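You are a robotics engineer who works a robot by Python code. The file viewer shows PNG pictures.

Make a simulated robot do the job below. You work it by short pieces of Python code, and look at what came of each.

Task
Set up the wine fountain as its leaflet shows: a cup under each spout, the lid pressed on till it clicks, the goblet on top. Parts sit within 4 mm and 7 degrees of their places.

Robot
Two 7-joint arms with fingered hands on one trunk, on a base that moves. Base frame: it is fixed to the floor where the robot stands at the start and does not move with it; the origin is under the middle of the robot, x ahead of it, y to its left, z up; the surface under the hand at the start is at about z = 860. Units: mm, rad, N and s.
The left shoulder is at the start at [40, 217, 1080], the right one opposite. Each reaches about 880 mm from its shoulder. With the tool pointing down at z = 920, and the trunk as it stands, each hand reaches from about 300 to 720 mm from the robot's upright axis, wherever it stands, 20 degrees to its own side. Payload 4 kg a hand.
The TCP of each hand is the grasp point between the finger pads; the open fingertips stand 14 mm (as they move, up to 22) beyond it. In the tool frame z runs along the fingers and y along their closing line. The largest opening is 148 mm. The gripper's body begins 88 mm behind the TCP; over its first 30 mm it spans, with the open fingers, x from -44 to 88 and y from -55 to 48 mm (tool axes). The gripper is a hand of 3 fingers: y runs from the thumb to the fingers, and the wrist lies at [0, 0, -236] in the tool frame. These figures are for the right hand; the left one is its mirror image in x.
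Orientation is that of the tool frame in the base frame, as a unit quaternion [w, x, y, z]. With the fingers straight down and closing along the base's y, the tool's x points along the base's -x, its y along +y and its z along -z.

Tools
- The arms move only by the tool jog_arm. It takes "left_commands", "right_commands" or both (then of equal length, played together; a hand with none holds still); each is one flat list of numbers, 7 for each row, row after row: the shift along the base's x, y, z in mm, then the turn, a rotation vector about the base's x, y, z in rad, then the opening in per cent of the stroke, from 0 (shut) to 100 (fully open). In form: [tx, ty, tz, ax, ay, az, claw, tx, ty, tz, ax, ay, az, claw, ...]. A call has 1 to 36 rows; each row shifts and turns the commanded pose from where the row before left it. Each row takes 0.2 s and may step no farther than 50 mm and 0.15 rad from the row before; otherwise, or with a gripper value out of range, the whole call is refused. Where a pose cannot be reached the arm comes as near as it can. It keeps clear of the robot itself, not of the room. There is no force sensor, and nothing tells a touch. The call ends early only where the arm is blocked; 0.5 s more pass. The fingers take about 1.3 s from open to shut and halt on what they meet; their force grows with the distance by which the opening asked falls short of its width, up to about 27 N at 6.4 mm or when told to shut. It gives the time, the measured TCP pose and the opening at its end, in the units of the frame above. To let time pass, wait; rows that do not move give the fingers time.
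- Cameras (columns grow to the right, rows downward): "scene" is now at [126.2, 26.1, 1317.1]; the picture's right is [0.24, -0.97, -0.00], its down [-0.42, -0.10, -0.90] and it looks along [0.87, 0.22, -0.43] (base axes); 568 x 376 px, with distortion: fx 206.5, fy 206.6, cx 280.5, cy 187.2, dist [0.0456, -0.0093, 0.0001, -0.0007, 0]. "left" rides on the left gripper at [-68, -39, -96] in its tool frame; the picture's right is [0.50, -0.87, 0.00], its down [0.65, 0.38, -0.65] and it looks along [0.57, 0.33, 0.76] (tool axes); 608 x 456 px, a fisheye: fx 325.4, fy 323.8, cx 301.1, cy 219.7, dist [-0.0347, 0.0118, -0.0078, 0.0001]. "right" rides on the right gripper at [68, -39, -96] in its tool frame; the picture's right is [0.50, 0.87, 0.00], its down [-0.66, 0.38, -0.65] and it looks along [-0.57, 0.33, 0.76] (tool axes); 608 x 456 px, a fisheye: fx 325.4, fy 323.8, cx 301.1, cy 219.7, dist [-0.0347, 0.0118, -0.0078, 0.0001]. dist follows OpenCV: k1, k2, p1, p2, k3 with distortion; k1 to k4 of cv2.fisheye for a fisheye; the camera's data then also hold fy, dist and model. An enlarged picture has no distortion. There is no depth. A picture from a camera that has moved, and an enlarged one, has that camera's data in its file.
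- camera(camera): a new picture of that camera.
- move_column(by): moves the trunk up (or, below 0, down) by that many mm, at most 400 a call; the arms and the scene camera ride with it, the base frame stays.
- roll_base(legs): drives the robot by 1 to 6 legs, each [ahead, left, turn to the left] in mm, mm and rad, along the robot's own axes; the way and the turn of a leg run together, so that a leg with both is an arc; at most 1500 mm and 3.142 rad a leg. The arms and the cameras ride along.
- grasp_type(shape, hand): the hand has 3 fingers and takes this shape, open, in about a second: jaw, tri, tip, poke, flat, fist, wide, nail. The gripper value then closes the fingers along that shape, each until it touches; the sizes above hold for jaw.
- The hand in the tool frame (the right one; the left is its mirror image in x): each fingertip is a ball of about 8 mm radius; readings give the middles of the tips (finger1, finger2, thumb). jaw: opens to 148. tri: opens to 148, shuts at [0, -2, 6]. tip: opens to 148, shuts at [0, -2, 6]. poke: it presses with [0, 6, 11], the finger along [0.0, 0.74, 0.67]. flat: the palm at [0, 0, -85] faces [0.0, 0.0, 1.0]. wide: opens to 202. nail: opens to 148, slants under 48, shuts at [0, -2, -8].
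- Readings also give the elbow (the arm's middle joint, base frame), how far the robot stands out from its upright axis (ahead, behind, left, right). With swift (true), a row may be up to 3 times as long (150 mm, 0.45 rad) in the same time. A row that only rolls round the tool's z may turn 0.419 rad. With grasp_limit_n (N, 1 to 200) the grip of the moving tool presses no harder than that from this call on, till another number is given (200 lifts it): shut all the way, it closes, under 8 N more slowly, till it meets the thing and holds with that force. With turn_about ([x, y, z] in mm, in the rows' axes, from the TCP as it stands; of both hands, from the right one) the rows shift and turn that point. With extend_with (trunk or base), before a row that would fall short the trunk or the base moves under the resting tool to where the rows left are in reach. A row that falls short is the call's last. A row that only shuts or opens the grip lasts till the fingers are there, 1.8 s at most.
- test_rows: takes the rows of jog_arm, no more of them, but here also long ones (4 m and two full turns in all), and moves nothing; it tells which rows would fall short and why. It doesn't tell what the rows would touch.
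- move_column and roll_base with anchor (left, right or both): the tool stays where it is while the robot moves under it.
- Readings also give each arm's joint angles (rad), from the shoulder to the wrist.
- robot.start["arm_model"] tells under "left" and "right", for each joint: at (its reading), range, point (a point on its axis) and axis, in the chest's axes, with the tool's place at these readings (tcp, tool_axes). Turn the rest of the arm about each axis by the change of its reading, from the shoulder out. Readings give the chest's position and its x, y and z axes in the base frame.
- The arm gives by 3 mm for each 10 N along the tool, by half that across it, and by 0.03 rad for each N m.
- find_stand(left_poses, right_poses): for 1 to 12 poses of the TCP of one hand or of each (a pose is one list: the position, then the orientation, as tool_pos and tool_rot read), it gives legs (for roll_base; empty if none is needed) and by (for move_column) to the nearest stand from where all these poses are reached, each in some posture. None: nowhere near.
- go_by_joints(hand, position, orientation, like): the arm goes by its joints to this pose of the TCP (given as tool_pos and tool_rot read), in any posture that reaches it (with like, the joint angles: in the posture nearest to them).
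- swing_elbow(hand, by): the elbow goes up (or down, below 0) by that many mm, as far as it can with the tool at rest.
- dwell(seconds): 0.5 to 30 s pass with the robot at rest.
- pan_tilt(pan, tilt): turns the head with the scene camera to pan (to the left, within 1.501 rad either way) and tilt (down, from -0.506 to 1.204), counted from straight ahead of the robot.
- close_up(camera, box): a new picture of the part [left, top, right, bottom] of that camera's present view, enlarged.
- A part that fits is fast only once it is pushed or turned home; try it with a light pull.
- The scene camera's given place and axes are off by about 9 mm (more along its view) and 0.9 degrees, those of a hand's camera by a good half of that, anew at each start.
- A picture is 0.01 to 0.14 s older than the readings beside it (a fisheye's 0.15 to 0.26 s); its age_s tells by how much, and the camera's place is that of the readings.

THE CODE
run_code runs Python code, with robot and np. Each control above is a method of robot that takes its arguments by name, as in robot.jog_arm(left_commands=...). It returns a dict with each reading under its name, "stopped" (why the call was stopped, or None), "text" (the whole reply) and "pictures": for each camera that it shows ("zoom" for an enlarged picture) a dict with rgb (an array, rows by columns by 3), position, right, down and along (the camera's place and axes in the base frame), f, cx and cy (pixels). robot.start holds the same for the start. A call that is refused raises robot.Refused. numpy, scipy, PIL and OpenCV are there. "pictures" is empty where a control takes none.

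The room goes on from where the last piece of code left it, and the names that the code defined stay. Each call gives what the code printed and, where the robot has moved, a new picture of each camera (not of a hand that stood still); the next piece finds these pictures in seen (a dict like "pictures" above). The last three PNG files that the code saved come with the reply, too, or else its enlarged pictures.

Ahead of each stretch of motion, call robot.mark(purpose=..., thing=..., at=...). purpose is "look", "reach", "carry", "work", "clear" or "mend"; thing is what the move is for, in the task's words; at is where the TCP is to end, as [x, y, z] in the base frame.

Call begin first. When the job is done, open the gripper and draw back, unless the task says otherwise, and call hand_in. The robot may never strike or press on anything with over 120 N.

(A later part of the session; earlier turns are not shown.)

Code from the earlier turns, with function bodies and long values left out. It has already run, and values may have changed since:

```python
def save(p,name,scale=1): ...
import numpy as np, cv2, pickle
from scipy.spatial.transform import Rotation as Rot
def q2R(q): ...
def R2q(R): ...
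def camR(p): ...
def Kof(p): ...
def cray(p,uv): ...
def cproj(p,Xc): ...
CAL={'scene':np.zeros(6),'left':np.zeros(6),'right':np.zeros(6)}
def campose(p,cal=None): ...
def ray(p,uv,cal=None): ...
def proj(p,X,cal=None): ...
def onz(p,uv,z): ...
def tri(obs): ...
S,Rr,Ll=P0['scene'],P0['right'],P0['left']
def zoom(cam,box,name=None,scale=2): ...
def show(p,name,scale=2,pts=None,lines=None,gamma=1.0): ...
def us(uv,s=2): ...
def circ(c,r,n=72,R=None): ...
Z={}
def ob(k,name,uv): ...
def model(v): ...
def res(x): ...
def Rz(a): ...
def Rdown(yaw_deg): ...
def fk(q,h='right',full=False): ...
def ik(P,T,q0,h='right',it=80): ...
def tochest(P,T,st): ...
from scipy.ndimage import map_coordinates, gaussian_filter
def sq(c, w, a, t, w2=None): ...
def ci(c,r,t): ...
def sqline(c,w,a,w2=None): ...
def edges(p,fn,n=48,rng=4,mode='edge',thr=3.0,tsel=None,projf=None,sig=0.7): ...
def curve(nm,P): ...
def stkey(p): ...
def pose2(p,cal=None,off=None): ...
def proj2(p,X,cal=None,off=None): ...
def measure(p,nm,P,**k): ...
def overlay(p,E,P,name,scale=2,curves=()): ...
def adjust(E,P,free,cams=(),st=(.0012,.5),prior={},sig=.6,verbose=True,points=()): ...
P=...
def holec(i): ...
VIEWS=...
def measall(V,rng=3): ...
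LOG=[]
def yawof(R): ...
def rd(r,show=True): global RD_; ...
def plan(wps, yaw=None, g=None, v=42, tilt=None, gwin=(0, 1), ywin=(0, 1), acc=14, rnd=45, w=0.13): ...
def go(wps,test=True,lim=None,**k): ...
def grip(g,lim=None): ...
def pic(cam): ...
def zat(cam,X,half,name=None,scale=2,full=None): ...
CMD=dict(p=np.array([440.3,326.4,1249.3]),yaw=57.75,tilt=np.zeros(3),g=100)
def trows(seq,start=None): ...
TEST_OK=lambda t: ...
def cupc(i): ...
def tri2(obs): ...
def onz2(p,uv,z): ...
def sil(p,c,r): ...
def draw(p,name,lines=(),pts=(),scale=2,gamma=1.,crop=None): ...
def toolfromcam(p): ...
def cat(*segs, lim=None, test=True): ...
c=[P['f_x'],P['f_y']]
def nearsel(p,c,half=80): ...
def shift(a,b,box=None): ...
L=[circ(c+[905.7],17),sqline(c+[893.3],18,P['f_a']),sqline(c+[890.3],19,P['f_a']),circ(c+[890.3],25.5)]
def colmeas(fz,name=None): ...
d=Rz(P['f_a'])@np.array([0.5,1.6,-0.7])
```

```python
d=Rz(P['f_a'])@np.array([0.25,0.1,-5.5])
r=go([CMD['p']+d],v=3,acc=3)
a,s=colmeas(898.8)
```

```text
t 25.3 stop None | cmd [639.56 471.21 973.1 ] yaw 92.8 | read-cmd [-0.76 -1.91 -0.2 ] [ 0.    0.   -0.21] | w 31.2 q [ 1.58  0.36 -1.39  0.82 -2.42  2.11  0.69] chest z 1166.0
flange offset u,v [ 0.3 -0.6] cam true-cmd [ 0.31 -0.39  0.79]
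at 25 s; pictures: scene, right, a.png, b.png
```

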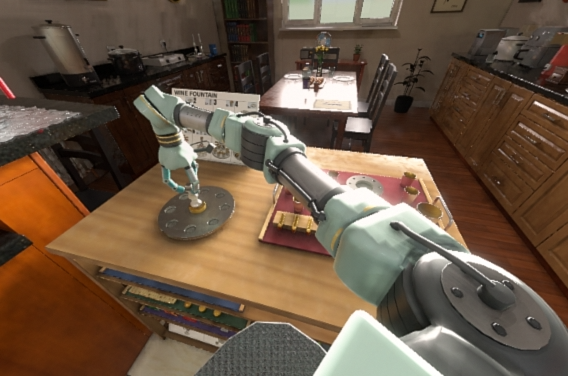

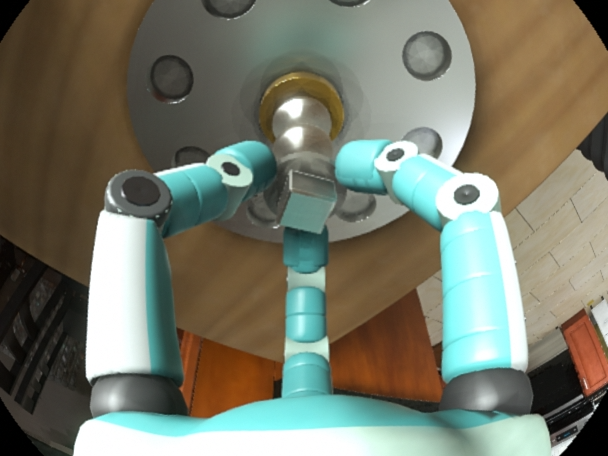

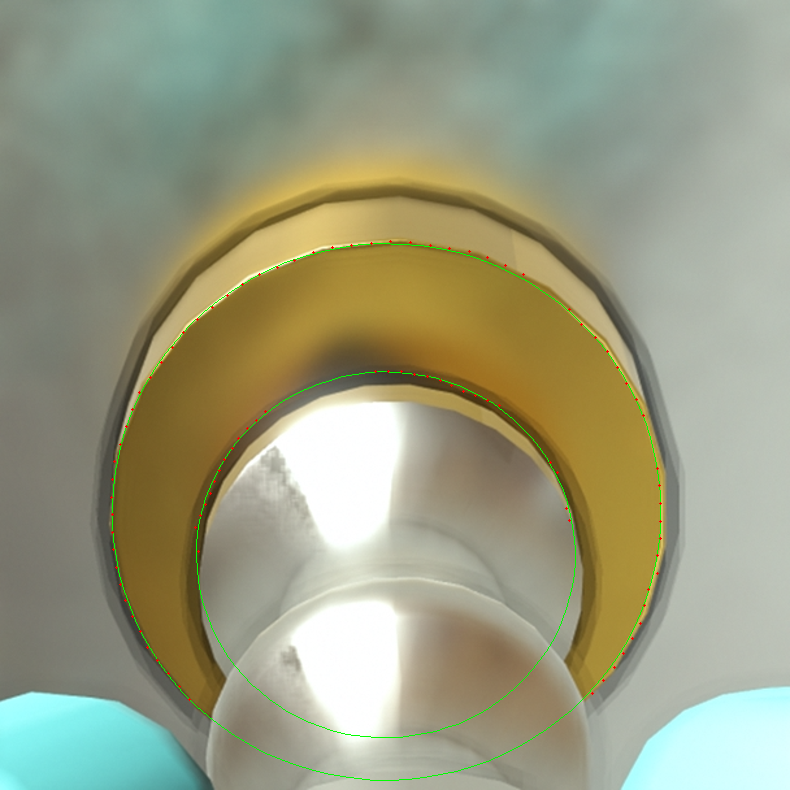

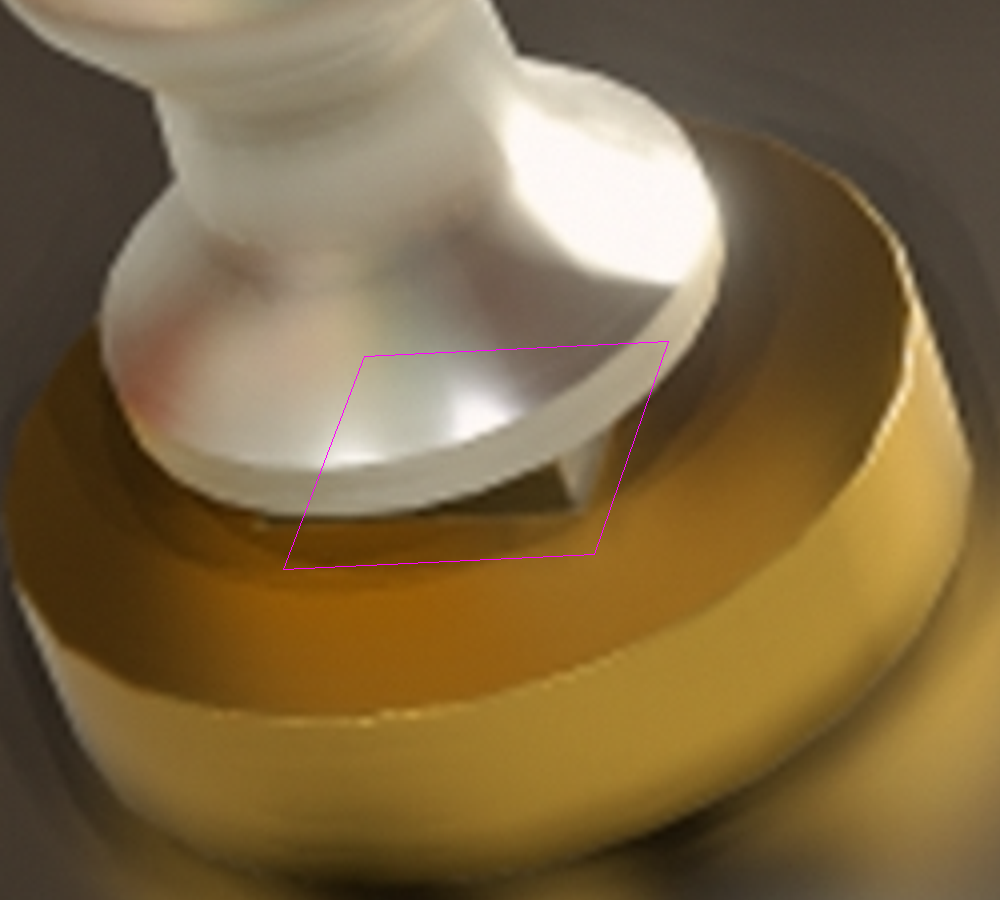

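```python
r=go([CMD['p']+[0,0,-9.8]],v=4,acc=3)
a,s=colmeas(890.3)
draw(s,'b.png',[circ(c+[890.3],17)],scale=4,crop=(700,400,1700,1300))
```

```text
t 26.2 stop None | cmd [639.56 471.21 963.3 ] yaw 92.8 | read-cmd [ 0.84 -1.41  2.1 ] [ 0.    0.   -0.21] | w 30.8 q [ 1.57  0.36 -1.38  0.82 -2.42  2.1   0.7 ] chest z 1166.1
flange offset u,v [ 0.06 -0.83] cam true-cmd [ 1.1  -0.08  3.71]
at 26 s; pictures: scene, right, a.png, b.png
```

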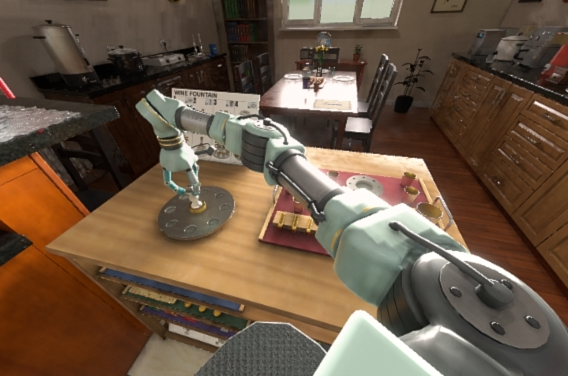

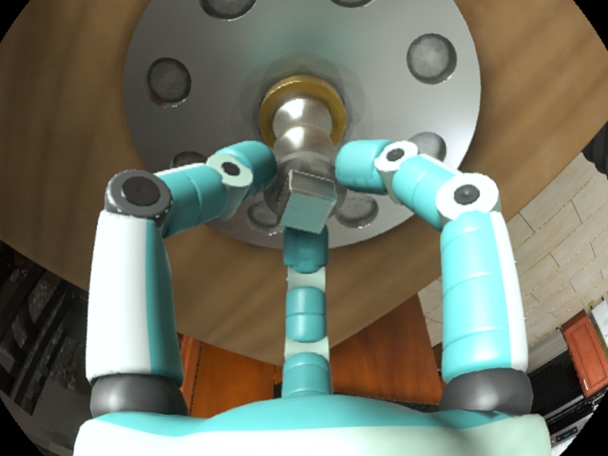

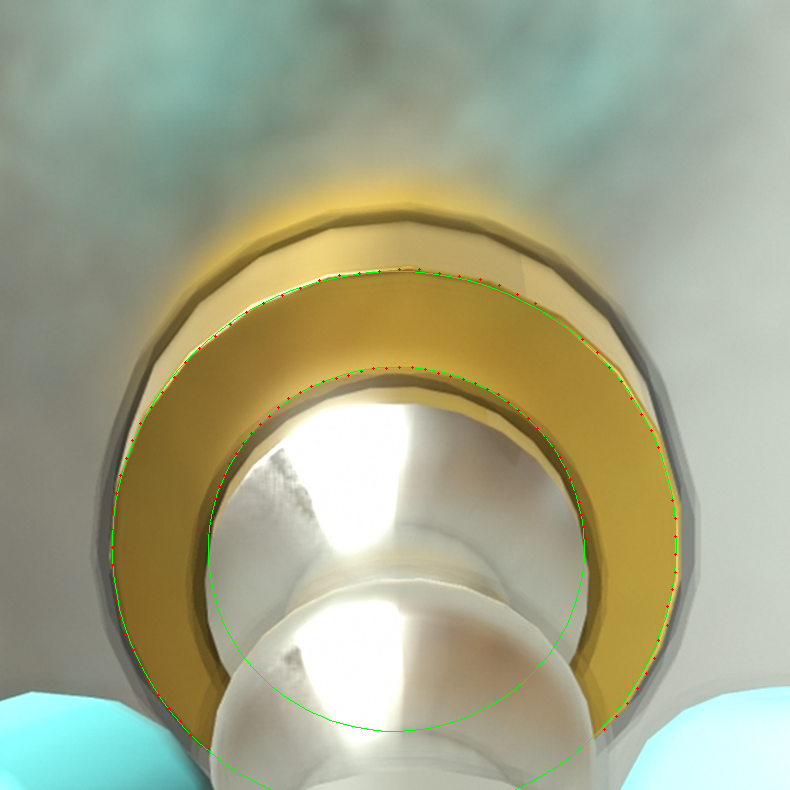

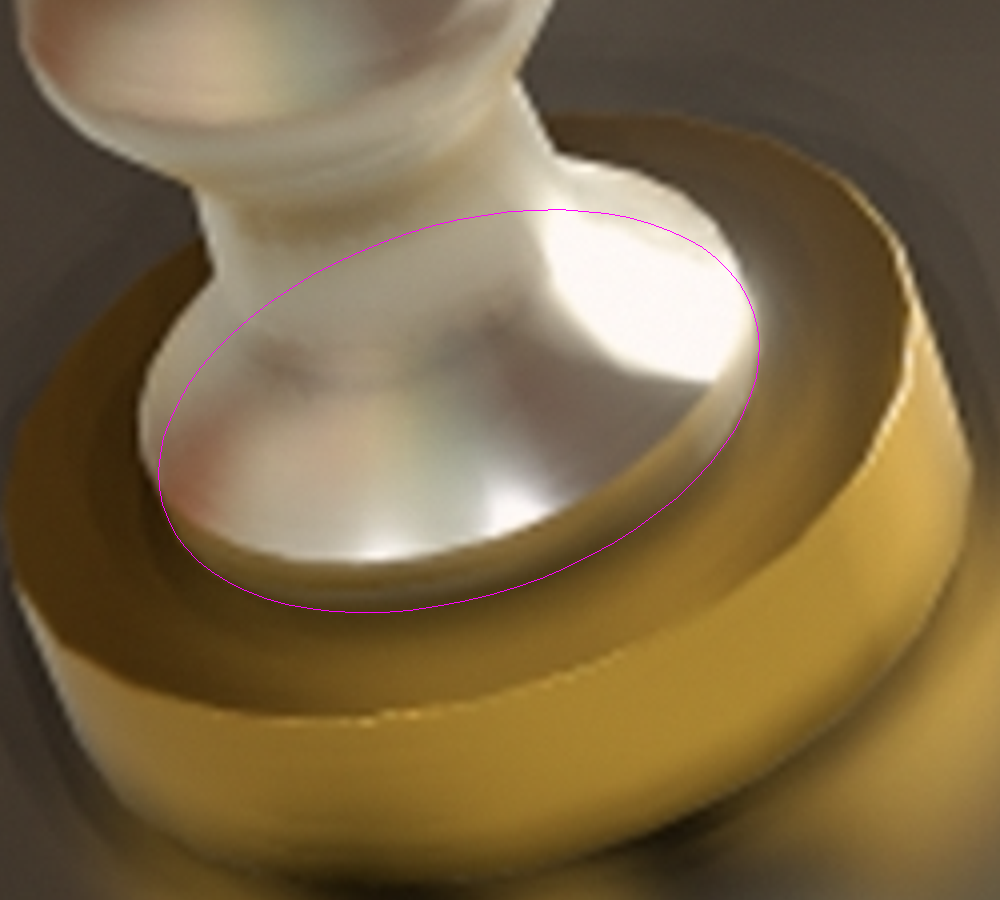

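```python
MT=np.array([[0.50,0.866,0.0],[-0.6565,0.379,-0.652],[-0.565,0.326,0.758]]).T; U,S_,V=np.linalg.svd(MT); MT=U@V
def camintool():
    return MT@Rot.from_rotvec(CAL['right'][:3]).as_matrix(), np.array([68,-39,-96.])+MT@CAL['right'][3:]
Rc,Cc=camintool(); print(Cc)
for w,j3,j2 in [(148,(506,118),(530,188)),(73.6,(452,135),(515,187)),(47.8,(415,147),(487,190)),(30.9,(396,153),(467,194))]:
    o=[]
    for uv in (j3,j2):
        d=Rc@cray(Rr,uv)[0]; n=np.array([.5,-.866,0]); e=np.array([.866,.5,0]); X=Cc+d*(9.5-n@Cc)/(n@d); o+=[e@X,X[2]]
    print(w,np.array(o))
s=Z['s15']; print('recess'); 
c3=holec(4)(P); draw(s,'a.png',[circ(np.array(c3)-[0,0,dz],17.4) for dz in (0,5,8)],scale=4,crop=(150,150,900,650))
cc=[P['c4x'],P['c4y']]; draw(Z['r7'],'b.png',[circ(cc+[866.5],16.5),circ(cc+[918.5],20.8)],scale=4,crop=(1700,350,2300,1050))
draw(Z['s8'],'c.png',[circ([P['c%dx'%i],P['c%dy'%i],866.5],16.5) for i in range(5)],scale=2.5)
```

```text
[  65.92  -39.87 -101.44]
148 [ 78.83 -17.22  67.5  -48.56]
73.6 [ 59.29 -13.94  64.25 -46.09]
47.8 [ 46.41 -11.7   57.33 -42.95]
30.9 [ 39.83 -10.38  52.11 -41.31]
recess
at 26 s; pictures: a.png, b.png, c.png
```

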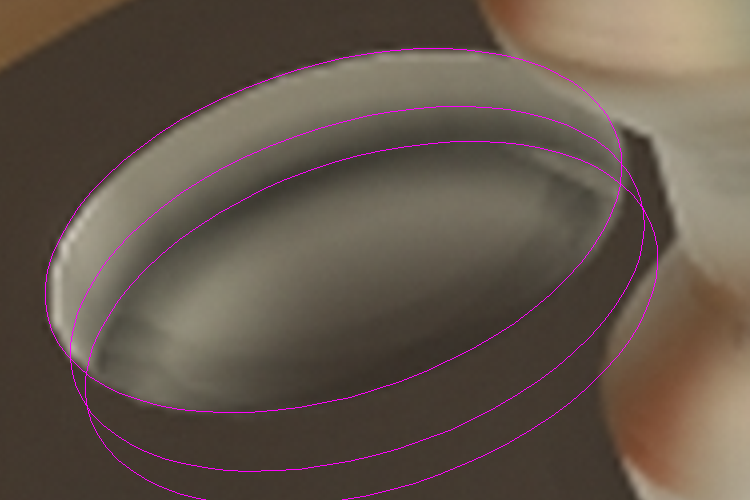

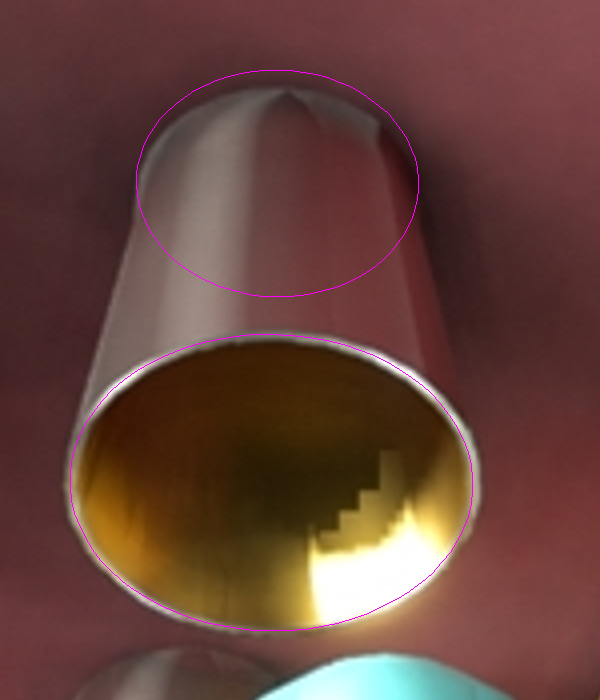

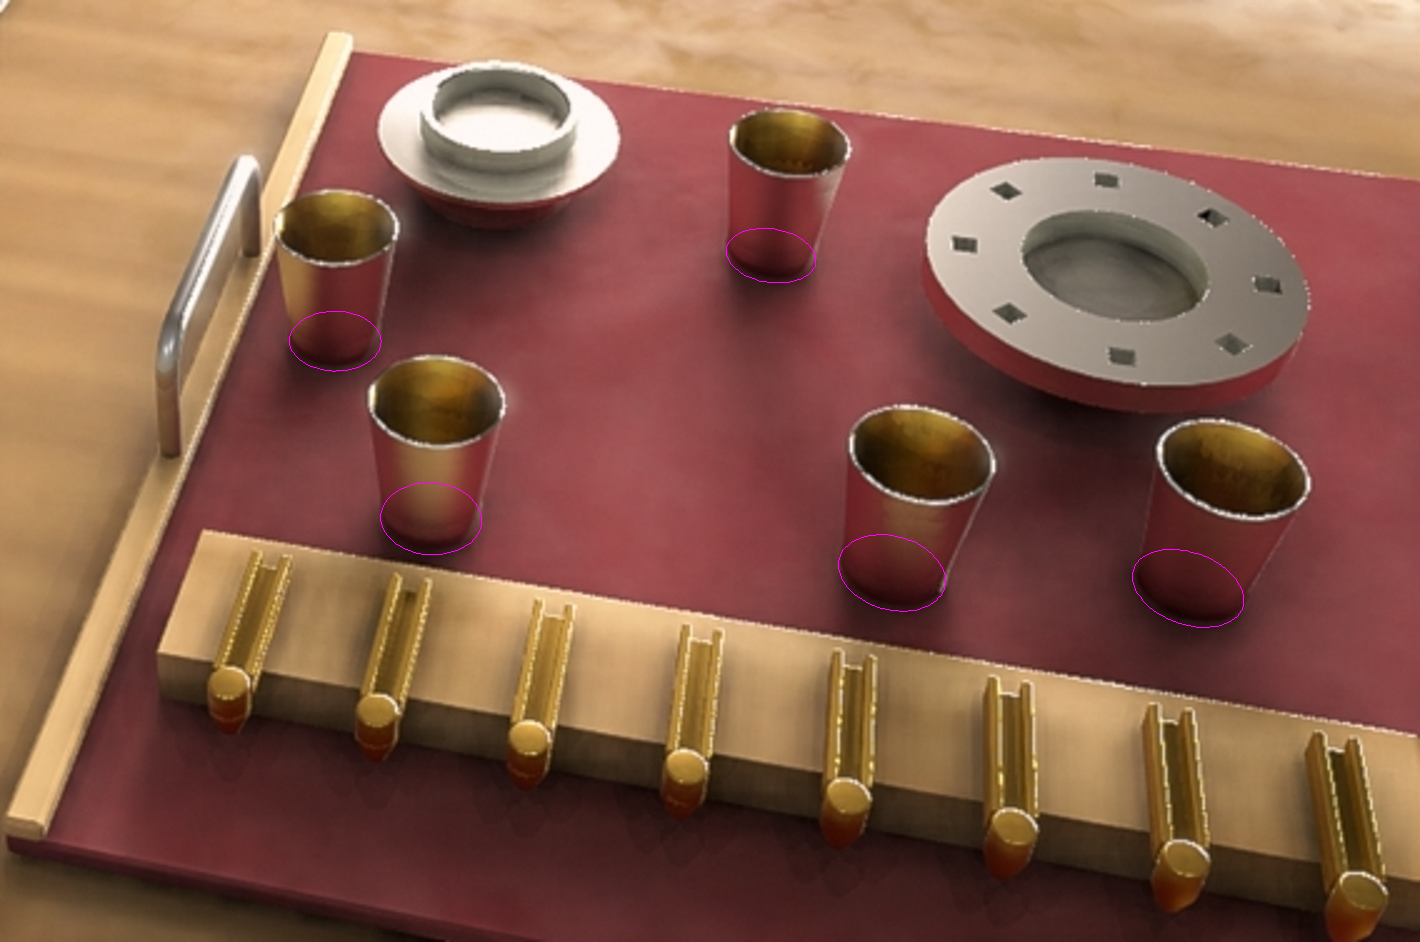

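```python
FW=[0,30.9,47.8,73.6,148]; FJ=np.array([[25,-8,41,-38],[39.8,-10.4,52.1,-41.3],[46.4,-11.7,57.3,-43],[59.3,-13.9,64.3,-46.1],[78.8,-17.2,67.5,-48.6]])
def fingerpts(p,yaw,w):
    j=[np.interp(w,FW,FJ[:,i]) for i in range(4)]; ch=np.array([[w/2+8,6,8.5],[j[0],j[1],10.5],[j[2],j[3],11.5],[46,-91,13]])
    S=np.concatenate([np.linspace(ch[i],ch[i+1],7) for i in range(3)]); out=[]
    for az in (150,30,270):
        a=np.radians(yaw+az); out.append(np.c_[p[0]+S[:,0]*np.cos(a),p[1]+S[:,0]*np.sin(a),p[2]-S[:,1],S[:,2]])
    a=np.radians(yaw+210); out.append([[p[0]+88*np.cos(a),p[1]+88*np.sin(a),p[2]+105,24]])
    return np.concatenate(out)
def clear(p,yaw,w,obs):
    F=fingerpts(p,yaw,w); best=99
    for x,y,rr,z in obs:
        dr=np.maximum(np.hypot(F[:,0]-x,F[:,1]-y)-rr,0); dz=np.maximum(F[:,2]-z,0); best=min(best,(np.hypot(dr,dz)-F[:,3]).min())
    return best
CUP={i:np.array([P['c%dx'%i],P['c%dy'%i]]) for i in range(8)}
HOLE={i:np.array(holec(i)(P)[:2]) for i in range(8)}
print(HOLE)
for uv in [(165,335),(245,160)]: print(onz2(Z['s8'],us(uv,2.5),925))
print(tri2([(Z['s8'],us((168,330),2.5)),(Z['r7'],us((615,872),1.6))]),tri2([(Z['s8'],us((245,165),2.5)),(Z['r7'],us((372,848),1.6))]))
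FIX=[(674,-212,32,974),(845.5,-83.6,63,902),(900,140,45,897),(641.3,470.2,17,962),(641.3,470.2,13,974)]+[(x,222,5,928) for x in range(690,810,10)]+[(x,-288,5,928) for x in range(680,800,10)]
for i in range(8):
    obs=FIX+[(*CUP[j],21.5,919) for j in range(8) if j!=i]
    print('cup',i,[(y,int(clear([*CUP[i],912],y,54,obs))) for y in range(30,150,10)])
for i in range(8):
    obs=FIX+[(*HOLE[j],21.5,920) for j in range(8) if j!=i]
    print('hole',i,[(y,int(clear([*HOLE[i],913],y,50,obs))) for y in range(30,150,10)])
```

```text
{0: array([596.94, 391.87]), 1: array([665.34, 383.43]), 2: array([719.67, 425.82]), 3: array([728.12, 494.21]), 4: array([685.73, 548.55]), 5: array([617.34, 556.99]), 6: array([563. , 514.6]), 7: array([554.55, 446.21])}
[718.94 222.39 925.  ]
[817.11 217.73 925.  ]
(array([720.57, 221.05, 921.86]), [3.24, 3.24]) (array([819.81, 218.48, 921.25]), [0.39, 0.39])
cup 0 [(30, 25), (40, 23), (50, 21), (60, 20), (70, 21), (80, 24), (90, 25), (100, 19), (110, 14), (120, 13), (130, 14), (140, 19)]
cup 1 [(30, 1), (40, -6), (50, -9), (60, -9), (70, -9), (80, -10), (90, -10), (100, -10), (110, -5), (120, 0), (130, 8), (140, 8)]
cup 2 [(30, 21), (40, 22), (50, 22), (60, 22), (70, 16), (80, 12), (90, 9), (100, 7), (110, 7), (120, 8), (130, 11), (140, 15)]
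cup 3 [(30, 17), (40, 24), (50, 31), (60, 30), (70, 30), (80, 33), (90, 28), (100, 20), (110, 14), (120, 11), (130, 10), (140, 12)]
cup 4 [(30, 19), (40, 19), (50, 14), (60, 11), (70, 10), (80, 12), (90, 10), (100, 9), (110, 10), (120, 12), (130, 16), (140, 21)]
cup 5 [(30, 27), (40, 28), (50, 18), (60, 8), (70, 0), (80, -8), (90, -11), (100, -11), (110, -9), (120, -1), (130, 8), (140, 18)]
cup 6 [(30, 32), (40, 29), (50, 26), (60, 20), (70, 13), (80, 6), (90, 3), (100, 5), (110, 11), (120, 19), (130, 27), (140, 36)]
cup 7 [(30, 15), (40, 19), (50, 25), (60, 32), (70, 40), (80, 49), (90, 42), (100, 34), (110, 26), (120, 20), (130, 15), (140, 13)]
hole 0 [(30, 3), (40, 5), (50, 7), (60, 0), (70, -4), (80, -7), (90, -6), (100, -7), (110, -4), (120, 0), (130, 6), (140, 6)]
hole 1 [(30, -6), (40, -2), (50, 3), (60, 9), (70, 4), (80, 4), (90, 8), (100, 3), (110, -2), (120, -6), (130, -7), (140, -7)]
hole 2 [(30, 0), (40, -4), (50, -7), (60, -6), (70, -7), (80, -4), (90, 0), (100, 6), (110, 6), (120, 3), (130, 5), (140, 7)]
hole 3 [(30, 9), (40, 4), (50, 4), (60, 8), (70, 3), (80, -2), (90, -6), (100, -7), (110, -7), (120, -6), (130, -2), (140, 3)]
hole 4 [(30, -6), (40, -7), (50, -4), (60, 0), (70, 6), (80, 6), (90, 3), (100, 5), (110, 7), (120, 0), (130, -4), (140, -7)]
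hole 5 [(30, 8), (40, 3), (50, -2), (60, -6), (70, -7), (80, -7), (90, -6), (100, -2), (110, 3), (120, 9), (130, 4), (140, 4)]
hole 6 [(30, 0), (40, 6), (50, 6), (60, 3), (70, 5), (80, 7), (90, 0), (100, -4), (110, -7), (120, -6), (130, -7), (140, -4)]
hole 7 [(30, -6), (40, -7), (50, -7), (60, -6), (70, -2), (80, 3), (90, 9), (100, 4), (110, 4), (120, 8), (130, 3), (140, -2)]
at 26 s; pictures: none, as the robot has not moved
```

```python
CMD['yaw']-=0.21; CMD['R']=Rdown(CMD['yaw'])
lib6=r'''
def atcmd(p):
    # the same picture, with the camera placed by the commanded tool pose
    R=CMD['R']@MT; q={k:v for k,v in p.items() if k not in('_R','_k')}
    q.update(position=CMD['p']+CMD['R']@np.array([68,-39,-96.]),right=R[:,0],down=R[:,1],along=R[:,2]); return q
def rimfit(z0,name=None,r0=20.8,box=[225,100,385,260],xy=None,mode='ridge',rngs=(14,6,3,2)):
    p=atcmd(zoom('right',box)); xy=CMD['p'][:2] if xy is None else xy
    Q=dict(m_x=xy[0],m_y=xy[1],m_z=z0,m_r=r0); nm=('c','m','m')
    for i,rg in enumerate(rngs):
        E=[(p,nm,measure(p,nm,Q,rng=rg,n=96,mode=mode,sig=1.5 if mode=='ridge' else .8))]; adjust(E,Q,['m_x','m_y']+(['m_z'] if i>0 else []),st=None,verbose=0,sig=2 if i<2 else .7)
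    if name: overlay(p,E,Q,name,1.2)
    d=np.array([Q['m_x'],Q['m_y'],Q['m_z']])-CMD['p']; print('rim - cmd',d,'in tool',CMD['R'].T@d,'n',len(E[0][2])); return d,p
def hold(n): return ([CMD_END()],dict())
'''
open('lib6.py','w').write(lib6); exec(lib6)
def seq(*segs,lim=None,test=True,pad=0):
    # segs: (waypoints, options) or ('g',opening) or ('wait',rows)
    keep=dict(CMD); rows=[]
    for s in segs:
        if isinstance(s[0],str) and s[0]=='g': CMD['g']=s[1]; rows+=[0,0,0,0,0,0,float(s[1])]
        elif isinstance(s[0],str): rows+=[0,0,0,0,0,0,float(CMD['g'])]*s[1]
        else: a,e=plan(s[0],**s[1]); rows+=a; CMD.update(e)
    rows+=[0,0,0,0,0,0,float(CMD['g'])]*pad
    end=dict(CMD); CMD.update(keep)
    if len(rows)>36*7: print('too many rows',len(rows)//7); return None
    if test:
        t=robot.test_rows(right_commands=rows)['text']
        if not TEST_OK(t) or test=='only': print('TEST:',len(rows)//7,t); return None
    r=robot.jog_arm(right_commands=rows,**({} if lim is None else dict(grasp_limit_n=lim)))
    CMD.update(end); return rd(r)
robot.mark(purpose='clear',thing='column',at=[640,471,1000])
r=seq(('g',33),([(639.6,471.2,1000)],dict(v=20,acc=10)))
Z['s18']=zat('scene',[641,470,925],35,'a.png',1.5); Z['r17']=zoom('right',[240,40,370,170],'b.png',1.5); Z['r18']=zoom('right',[135,0,475,240])
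```

```text
t 28.7 stop None | cmd [ 639.6  471.2 1000. ] yaw 92.6 | read-cmd [ 1.6 -1.2 -0.1] [0. 0. 0.] | w 47.6 q [ 1.64  0.35 -1.42  0.8  -2.4   2.15  0.66] chest z 1166.0
at 29 s; pictures: scene, right, a.png, b.png
```

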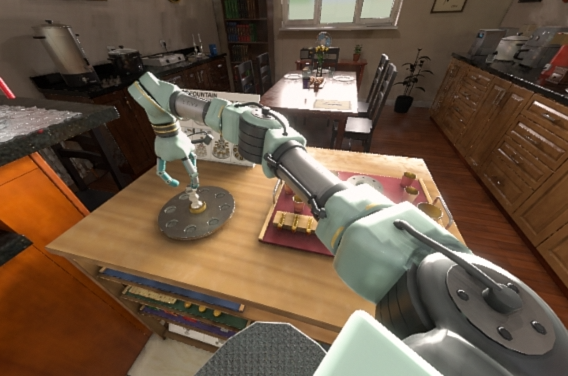

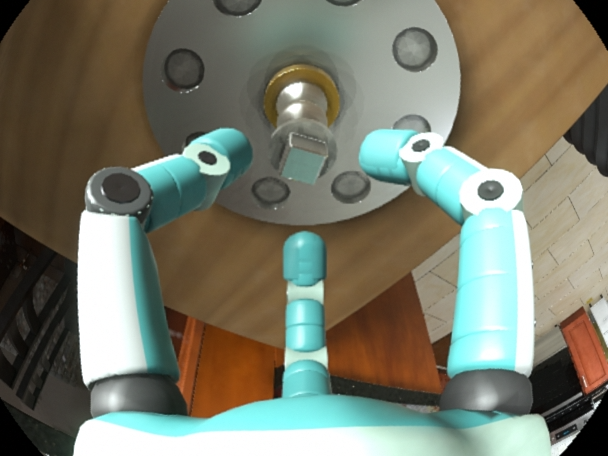

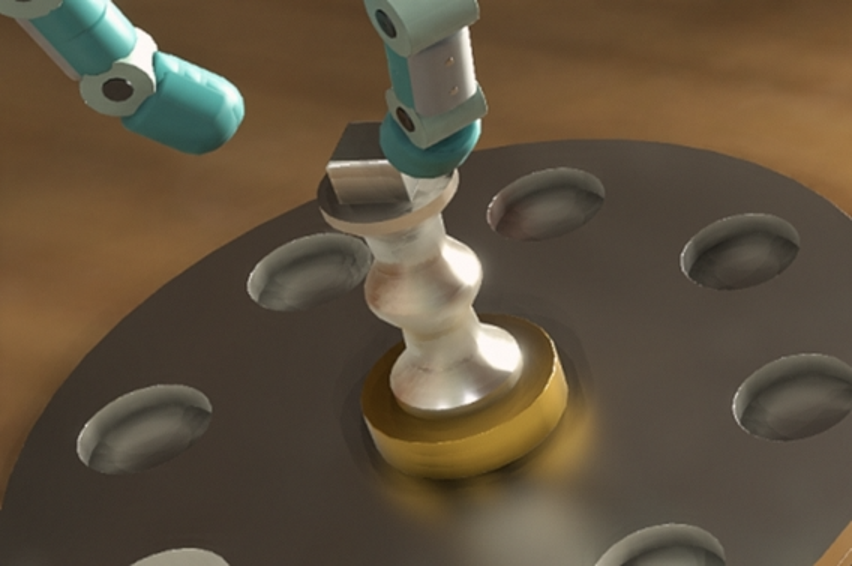

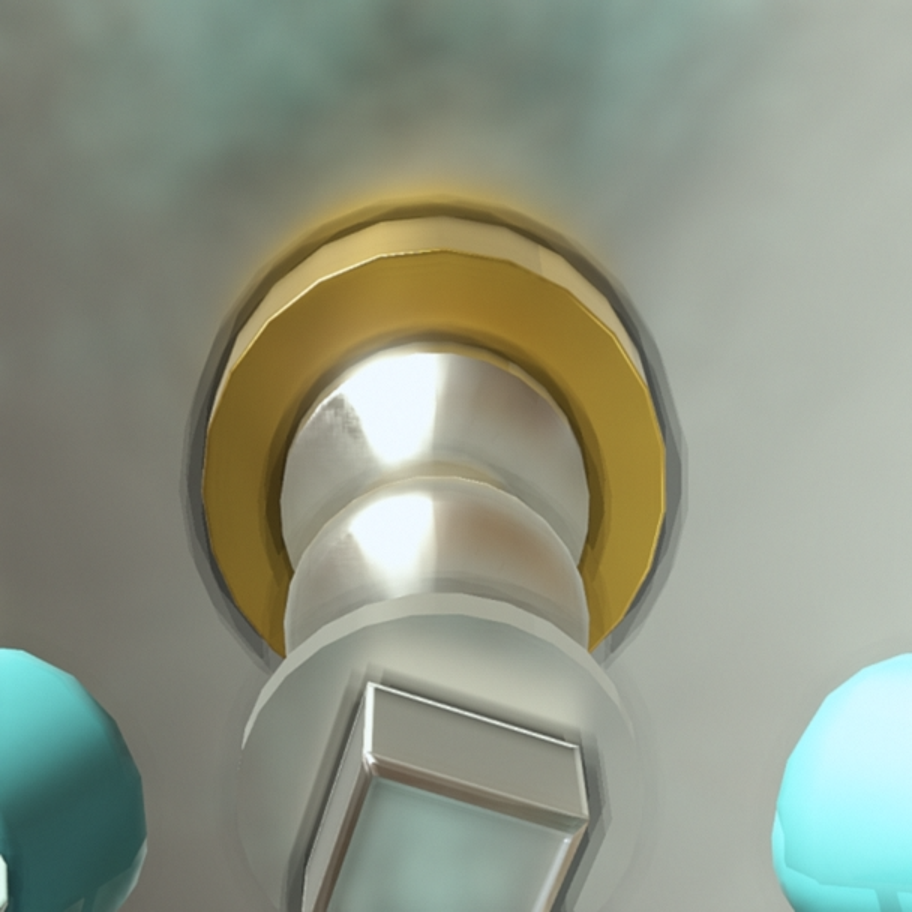

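```python
ST=[]  # stations with commanded poses, for the hand-eye fit
ST.append((atcmd(Z['r18']),Z['r18'],[('hole',i) for i in (0,1,2,3,7)]+[('plrim',),('boss',)]))
robot.mark(purpose='reach',thing='cup',at=[*map(float,CUP[7]),912])
r=seq(([(760,150,1000),(*CUP[7],975),(*CUP[7],935)],dict(yaw=88,g=38,rnd=50)),([(*CUP[7],912)],dict(v=10,acc=8)),pad=1)
d,p=rimfit(918.5,'a.png')
```

```text
t 34.8 stop None | cmd [ 916.68 -241.26  912.  ] yaw 88.0 | read-cmd [ 2.42 -5.24 -1.3 ] [-0.24  0.09  0.06] | w 53.4 q [ 1.26  1.48 -1.3   0.39 -2.14  1.86 -0.65] chest z 1169.7
rim - cmd [-0.8   1.14  7.01] in tool [-1.11  0.84 -7.01] n 11
at 35 s; pictures: scene, right, a.png
```

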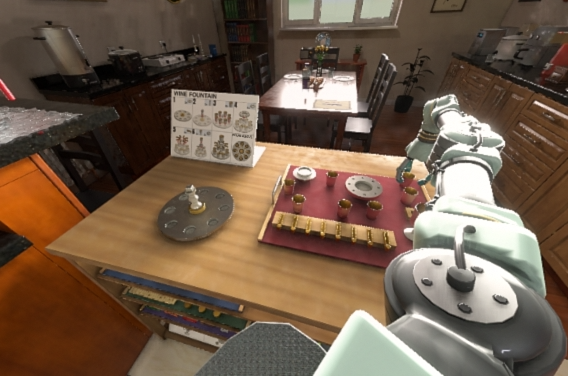

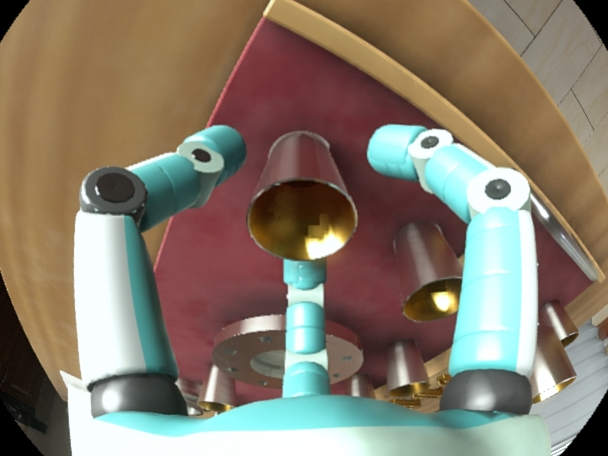

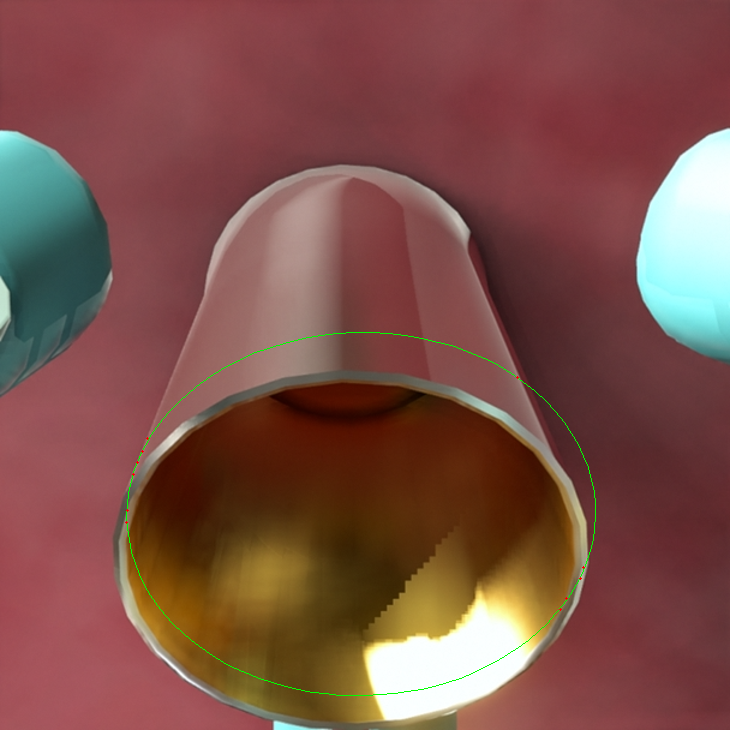

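```python
def brute(p,fn,span=8,step=.5,score=None,n=72):
    g=gaussian_filter(p['rgb'].astype(np.float32),(1.5,1.5,0)); gy,gx=np.gradient(g,axis=(0,1)); H,W=g.shape[:2]
    t=(np.arange(n)+.5)/n; X=fn(t); X2=fn(t+1e-3); R,C=pose2(p); best=(-1,0,0)
    for dx in np.arange(-span,span+.01,step):
        for dy in np.arange(-span,span+.01,step):
            o=np.array([dx,dy,0]); a=cproj(p,(X+o-C)@R); T=cproj(p,(X2+o-C)@R)-a; T/=np.linalg.norm(T,axis=1)[:,None]
            u=np.clip(np.round(a[:,0]).astype(int),0,W-1); v=np.clip(np.round(a[:,1]).astype(int),0,H-1)
            m=np.linalg.norm(gx[v,u]*T[:,1:2]-gy[v,u]*T[:,0:1],axis=1); s=np.sqrt(m).mean()
            if s>best[0]: best=(s,dx,dy)
    return np.array(best[1:])
def rimfit(z0,name=None,r0=20.3,box=[215,115,395,295],xy=None,span=8,mode='+',quiet=False):
    p=atcmd(zoom('right',box)); xy=CMD['p'][:2] if xy is None else np.array(xy)
    xy=xy+brute(p,lambda t:ci([*xy,z0],r0,t),span)
    Q=dict(m_x=xy[0],m_y=xy[1],m_z=z0,m_r=r0); nm=('c','m','m')
    for i,rg in enumerate((7,4,2)):
        E=[(p,nm,measure(p,nm,Q,rng=rg,n=120,mode='edge'))]; adjust(E,Q,['m_x','m_y','m_z'],st=None,verbose=0,sig=2 if i<1 else 1,prior={'m_z':(z0,2)})
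    if name: overlay(p,E,Q,name,1.2)
    d=np.array([Q['m_x'],Q['m_y'],Q['m_z']])-CMD['p']
    if not quiet: print('rim - cmd',d,'in tool',CMD['R'].T@d,'n',len(E[0][2]))
    return d,p
d,p=rimfit(919.5,'a.png')
print(toolfromcam(pic('right'))[0]-CMD['p'])
r=robot.test_rows(right_commands=[0,0,0,0,0,0,38.]); print(r['text'])
print(RD_['text'])
```

```text
rim - cmd [-1.45  4.07  9.16] in tool [-4.01  1.59 -9.16] n 113
[ 3.48 -5.13 -2.05]
every row is in reach
right fingertips at the last pose, as now bent (base frame): [[898.0, -274.0, 905.0], [900.0, -212.0, 905.0], [953.0, -244.0, 905.0]]
clock: 34.8
left_tool_pos: [42.6, 653.6, 1200.5]
left_tool_rot: [-0.001, -0.483, 0.875, 0.0]
left_gripper_width: 147.9
left_shape: jaw
left_fingertips: [[-71.5, 41.0, 6.4], [70.9, 41.1, 6.5], [0.4, -82.4, 5.8]]
left_joint angles: [2.321, 0.826, -1.97, 1.293, -2.042, 2.386, -2.039]
left_elbow: [-163.6, 485.8, 1344.9]
right_tool_pos: [919.1, -246.5, 910.7]
right_tool_rot: [-0.002, -0.695, 0.719, -0.001]
right_gripper_width: 53.4
right_shape: jaw
right_fingertips: [[31.6, 18.6, 5.7], [-31.4, 18.0, 6.1], [0.3, -36.3, 6.2]]
right_joint angles: [1.262, 1.484, -1.3, 0.386, -2.136, 1.857, -0.648]
right_elbow: [640.4, -191.2, 1159.7]
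right joints allow a turn about the tool's z of: [3.84, -2.269]
trunk travel left (down, up): [-340.0, 166.0]
robot x, y, heading: [98.7, 30.5, 1.007]
stands out: [592.0, 276.0, 538.0, 937.0]
chest position: [103.4, 32.5, 1169.7]
chest axes: [[0.533, 0.8461, -0.0031], [-0.8461, 0.533, 0.0014], [0.0029, 0.0019, 1.0]]
head pan, tilt: [-0.78, 0.682]
at 35 s; pictures: scene, a.png
```

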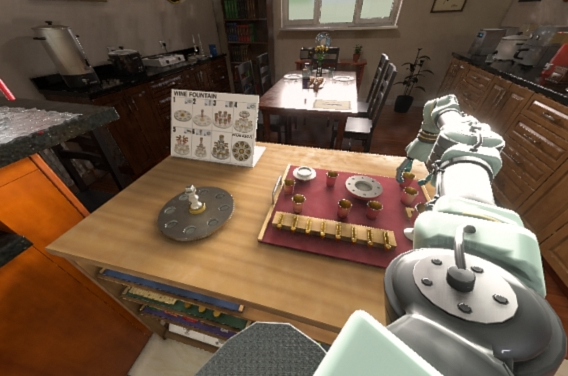

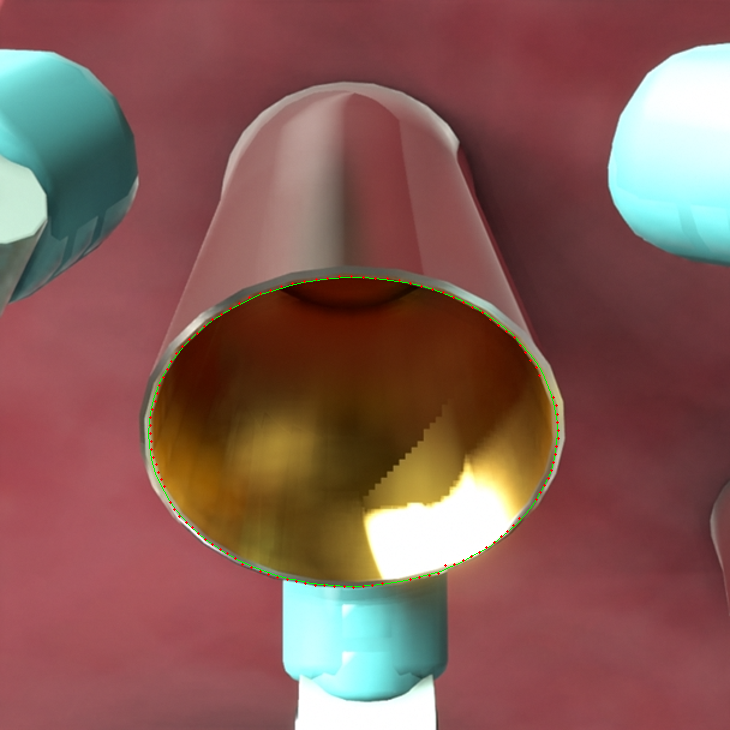

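```python
r=seq(([CMD['p']+[-1.0,4.2,1.5]],dict(v=5,acc=4)))
d,p=rimfit(CMD['p'][2]+7,'a.png')
```

```text
t 36.5 stop None | cmd [ 915.68 -237.06  913.5 ] yaw 88.0 | read-cmd [ 0.82 -2.24 -1.7 ] [-0.24  0.09  0.06] | w 53.4 q [ 1.24  1.52 -1.3   0.49 -2.11  1.85 -0.57] chest z 1169.7
rim - cmd [ 0.26 -1.87  7.63] in tool [ 1.86 -0.33 -7.63] n 113
at 37 s; pictures: scene, right, a.png
```

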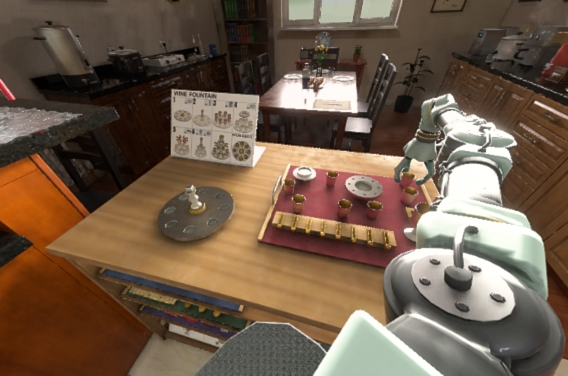

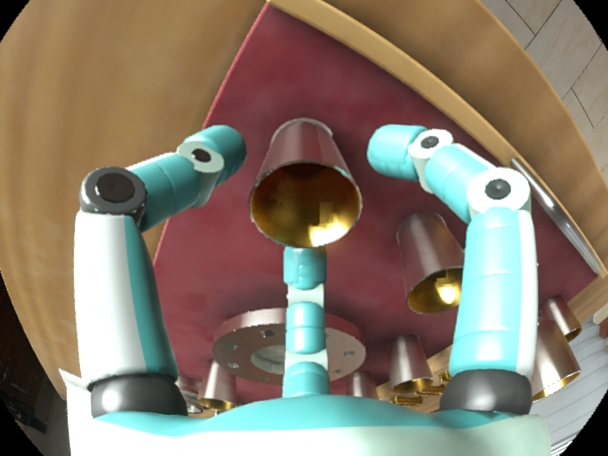

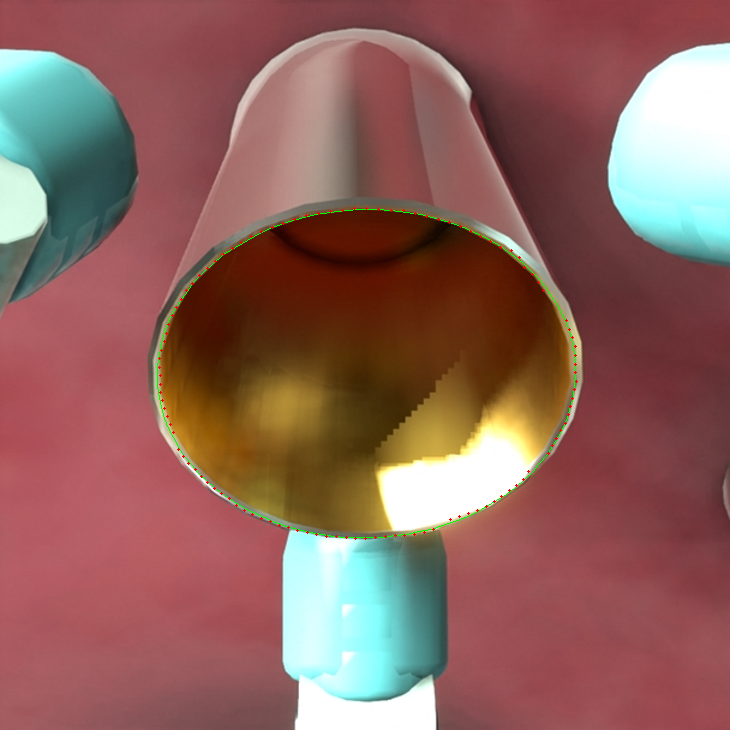

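```python
def chan(p,f):
    a=p['rgb'].astype(np.float32); s=f(a[:,:,0],a[:,:,1],a[:,:,2]); q={k:v for k,v in p.items() if not k.startswith('g') or k=='g'}
    q['rgb']=np.repeat(np.clip(s,0,255)[:,:,None],3,2).astype(np.uint8); return q
GOLD=lambda R,G,B:255*(R-B)/(R+B+12)
def rimfit(z0,name=None,r0=20.2,box=[215,115,395,295],xy=None,span=7,quiet=False,p0=None):
    p0=p0 or atcmd(zoom('right',box)); p=chan(p0,GOLD); xy=CMD['p'][:2] if xy is None else np.array(xy)
    xy=xy+brute(p,lambda t:ci([*xy,z0],r0,t),span)
    Q=dict(m_x=xy[0],m_y=xy[1],m_z=z0,m_r=r0); nm=('c','m','m')
    for i,rg in enumerate((7,4,2)):
        E=[(p,nm,measure(p,nm,Q,rng=rg,n=120,mode='+',thr=10))]; adjust(E,Q,['m_x','m_y','m_z'],st=None,verbose=0,sig=2 if i<1 else 1,prior={'m_z':(z0,2)})
    if name: overlay(p0,[(p0,nm,E[0][2])],Q,name,1.2)
    d=np.array([Q['m_x'],Q['m_y'],Q['m_z']])-CMD['p']
    if not quiet: print('rim - cmd',d,'in tool',CMD['R'].T@d,'n',len(E[0][2]))
    return d,p0
d,p=rimfit(CMD['p'][2]+7,'b.png')
r=seq(([CMD['p']+[0.6,-2.8,0]],dict(v=5,acc=4)))
d,p=rimfit(CMD['p'][2]+7,'a.png')
```

```text
rim - cmd [-0.05 -0.94  5.77] in tool [ 0.94  0.01 -5.77] n 103
t 37.2 stop None | cmd [ 916.28 -239.86  913.5 ] yaw 88.0 | read-cmd [ 0.92 -0.44  0.  ] [-0.08  0.08 -0.11] | w 53.4 q [ 1.25  1.51 -1.3   0.47 -2.12  1.86 -0.59] chest z 1169.7
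rim - cmd [ 0.1  -0.6   5.22] in tool [ 0.6  -0.12 -5.22] n 103
at 37 s; pictures: scene, b.png, a.png
```

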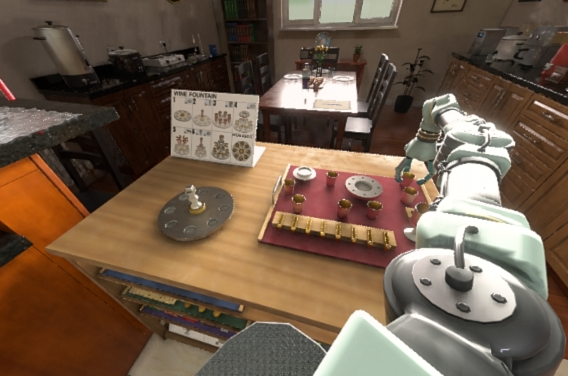

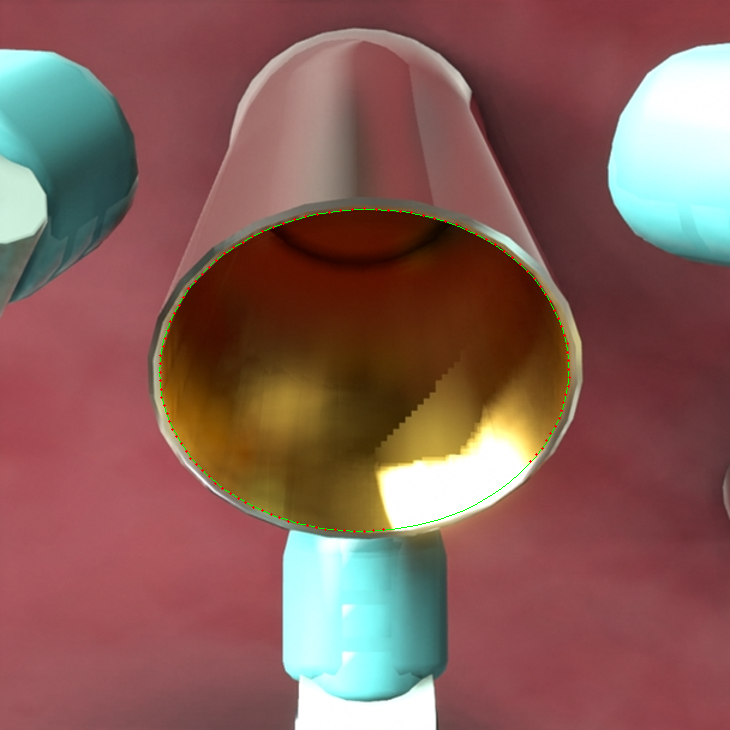

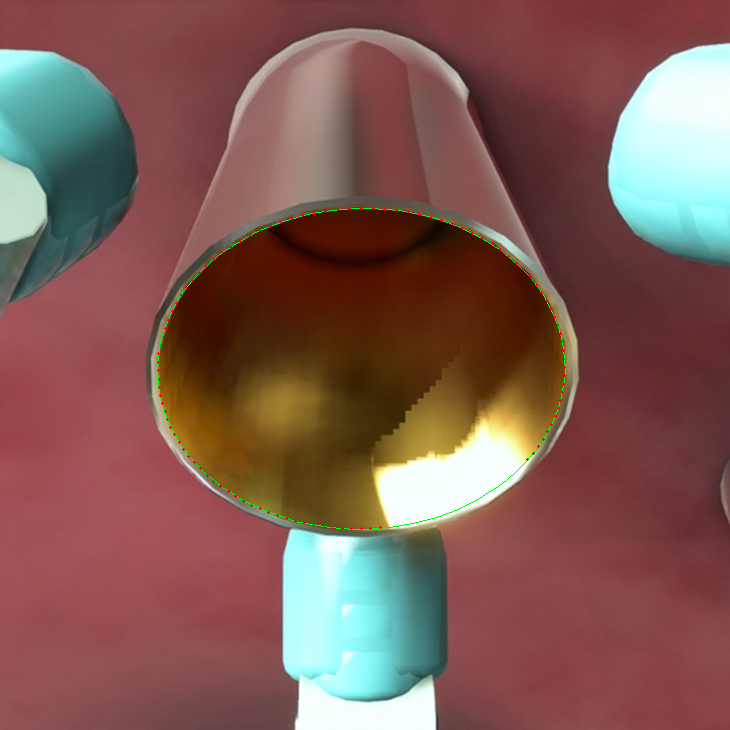

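```python
r=grip(0,lim=8)
d,p=rimfit(CMD['p'][2]+5.2,'a.png'); HELD=p
```

```text
t 38.7 stop None | cmd [ 916.28 -239.86  913.5 ] yaw 88.0 | read-cmd [ 1.12 -0.24 -0.2 ] [-0.08  0.08  0.06] | w 34.8 q [ 1.25  1.51 -1.3   0.47 -2.12  1.86 -0.59] chest z 1169.7
tips [[23.1, 12.5, 6.9], [-21.7, 13.5, 6.6], [-0.1, -24.1, 6.5]]
rim - cmd [-2.33 -0.45  5.35] in tool [ 0.53  2.32 -5.35] n 104
at 39 s; pictures: scene, right, a.png
```

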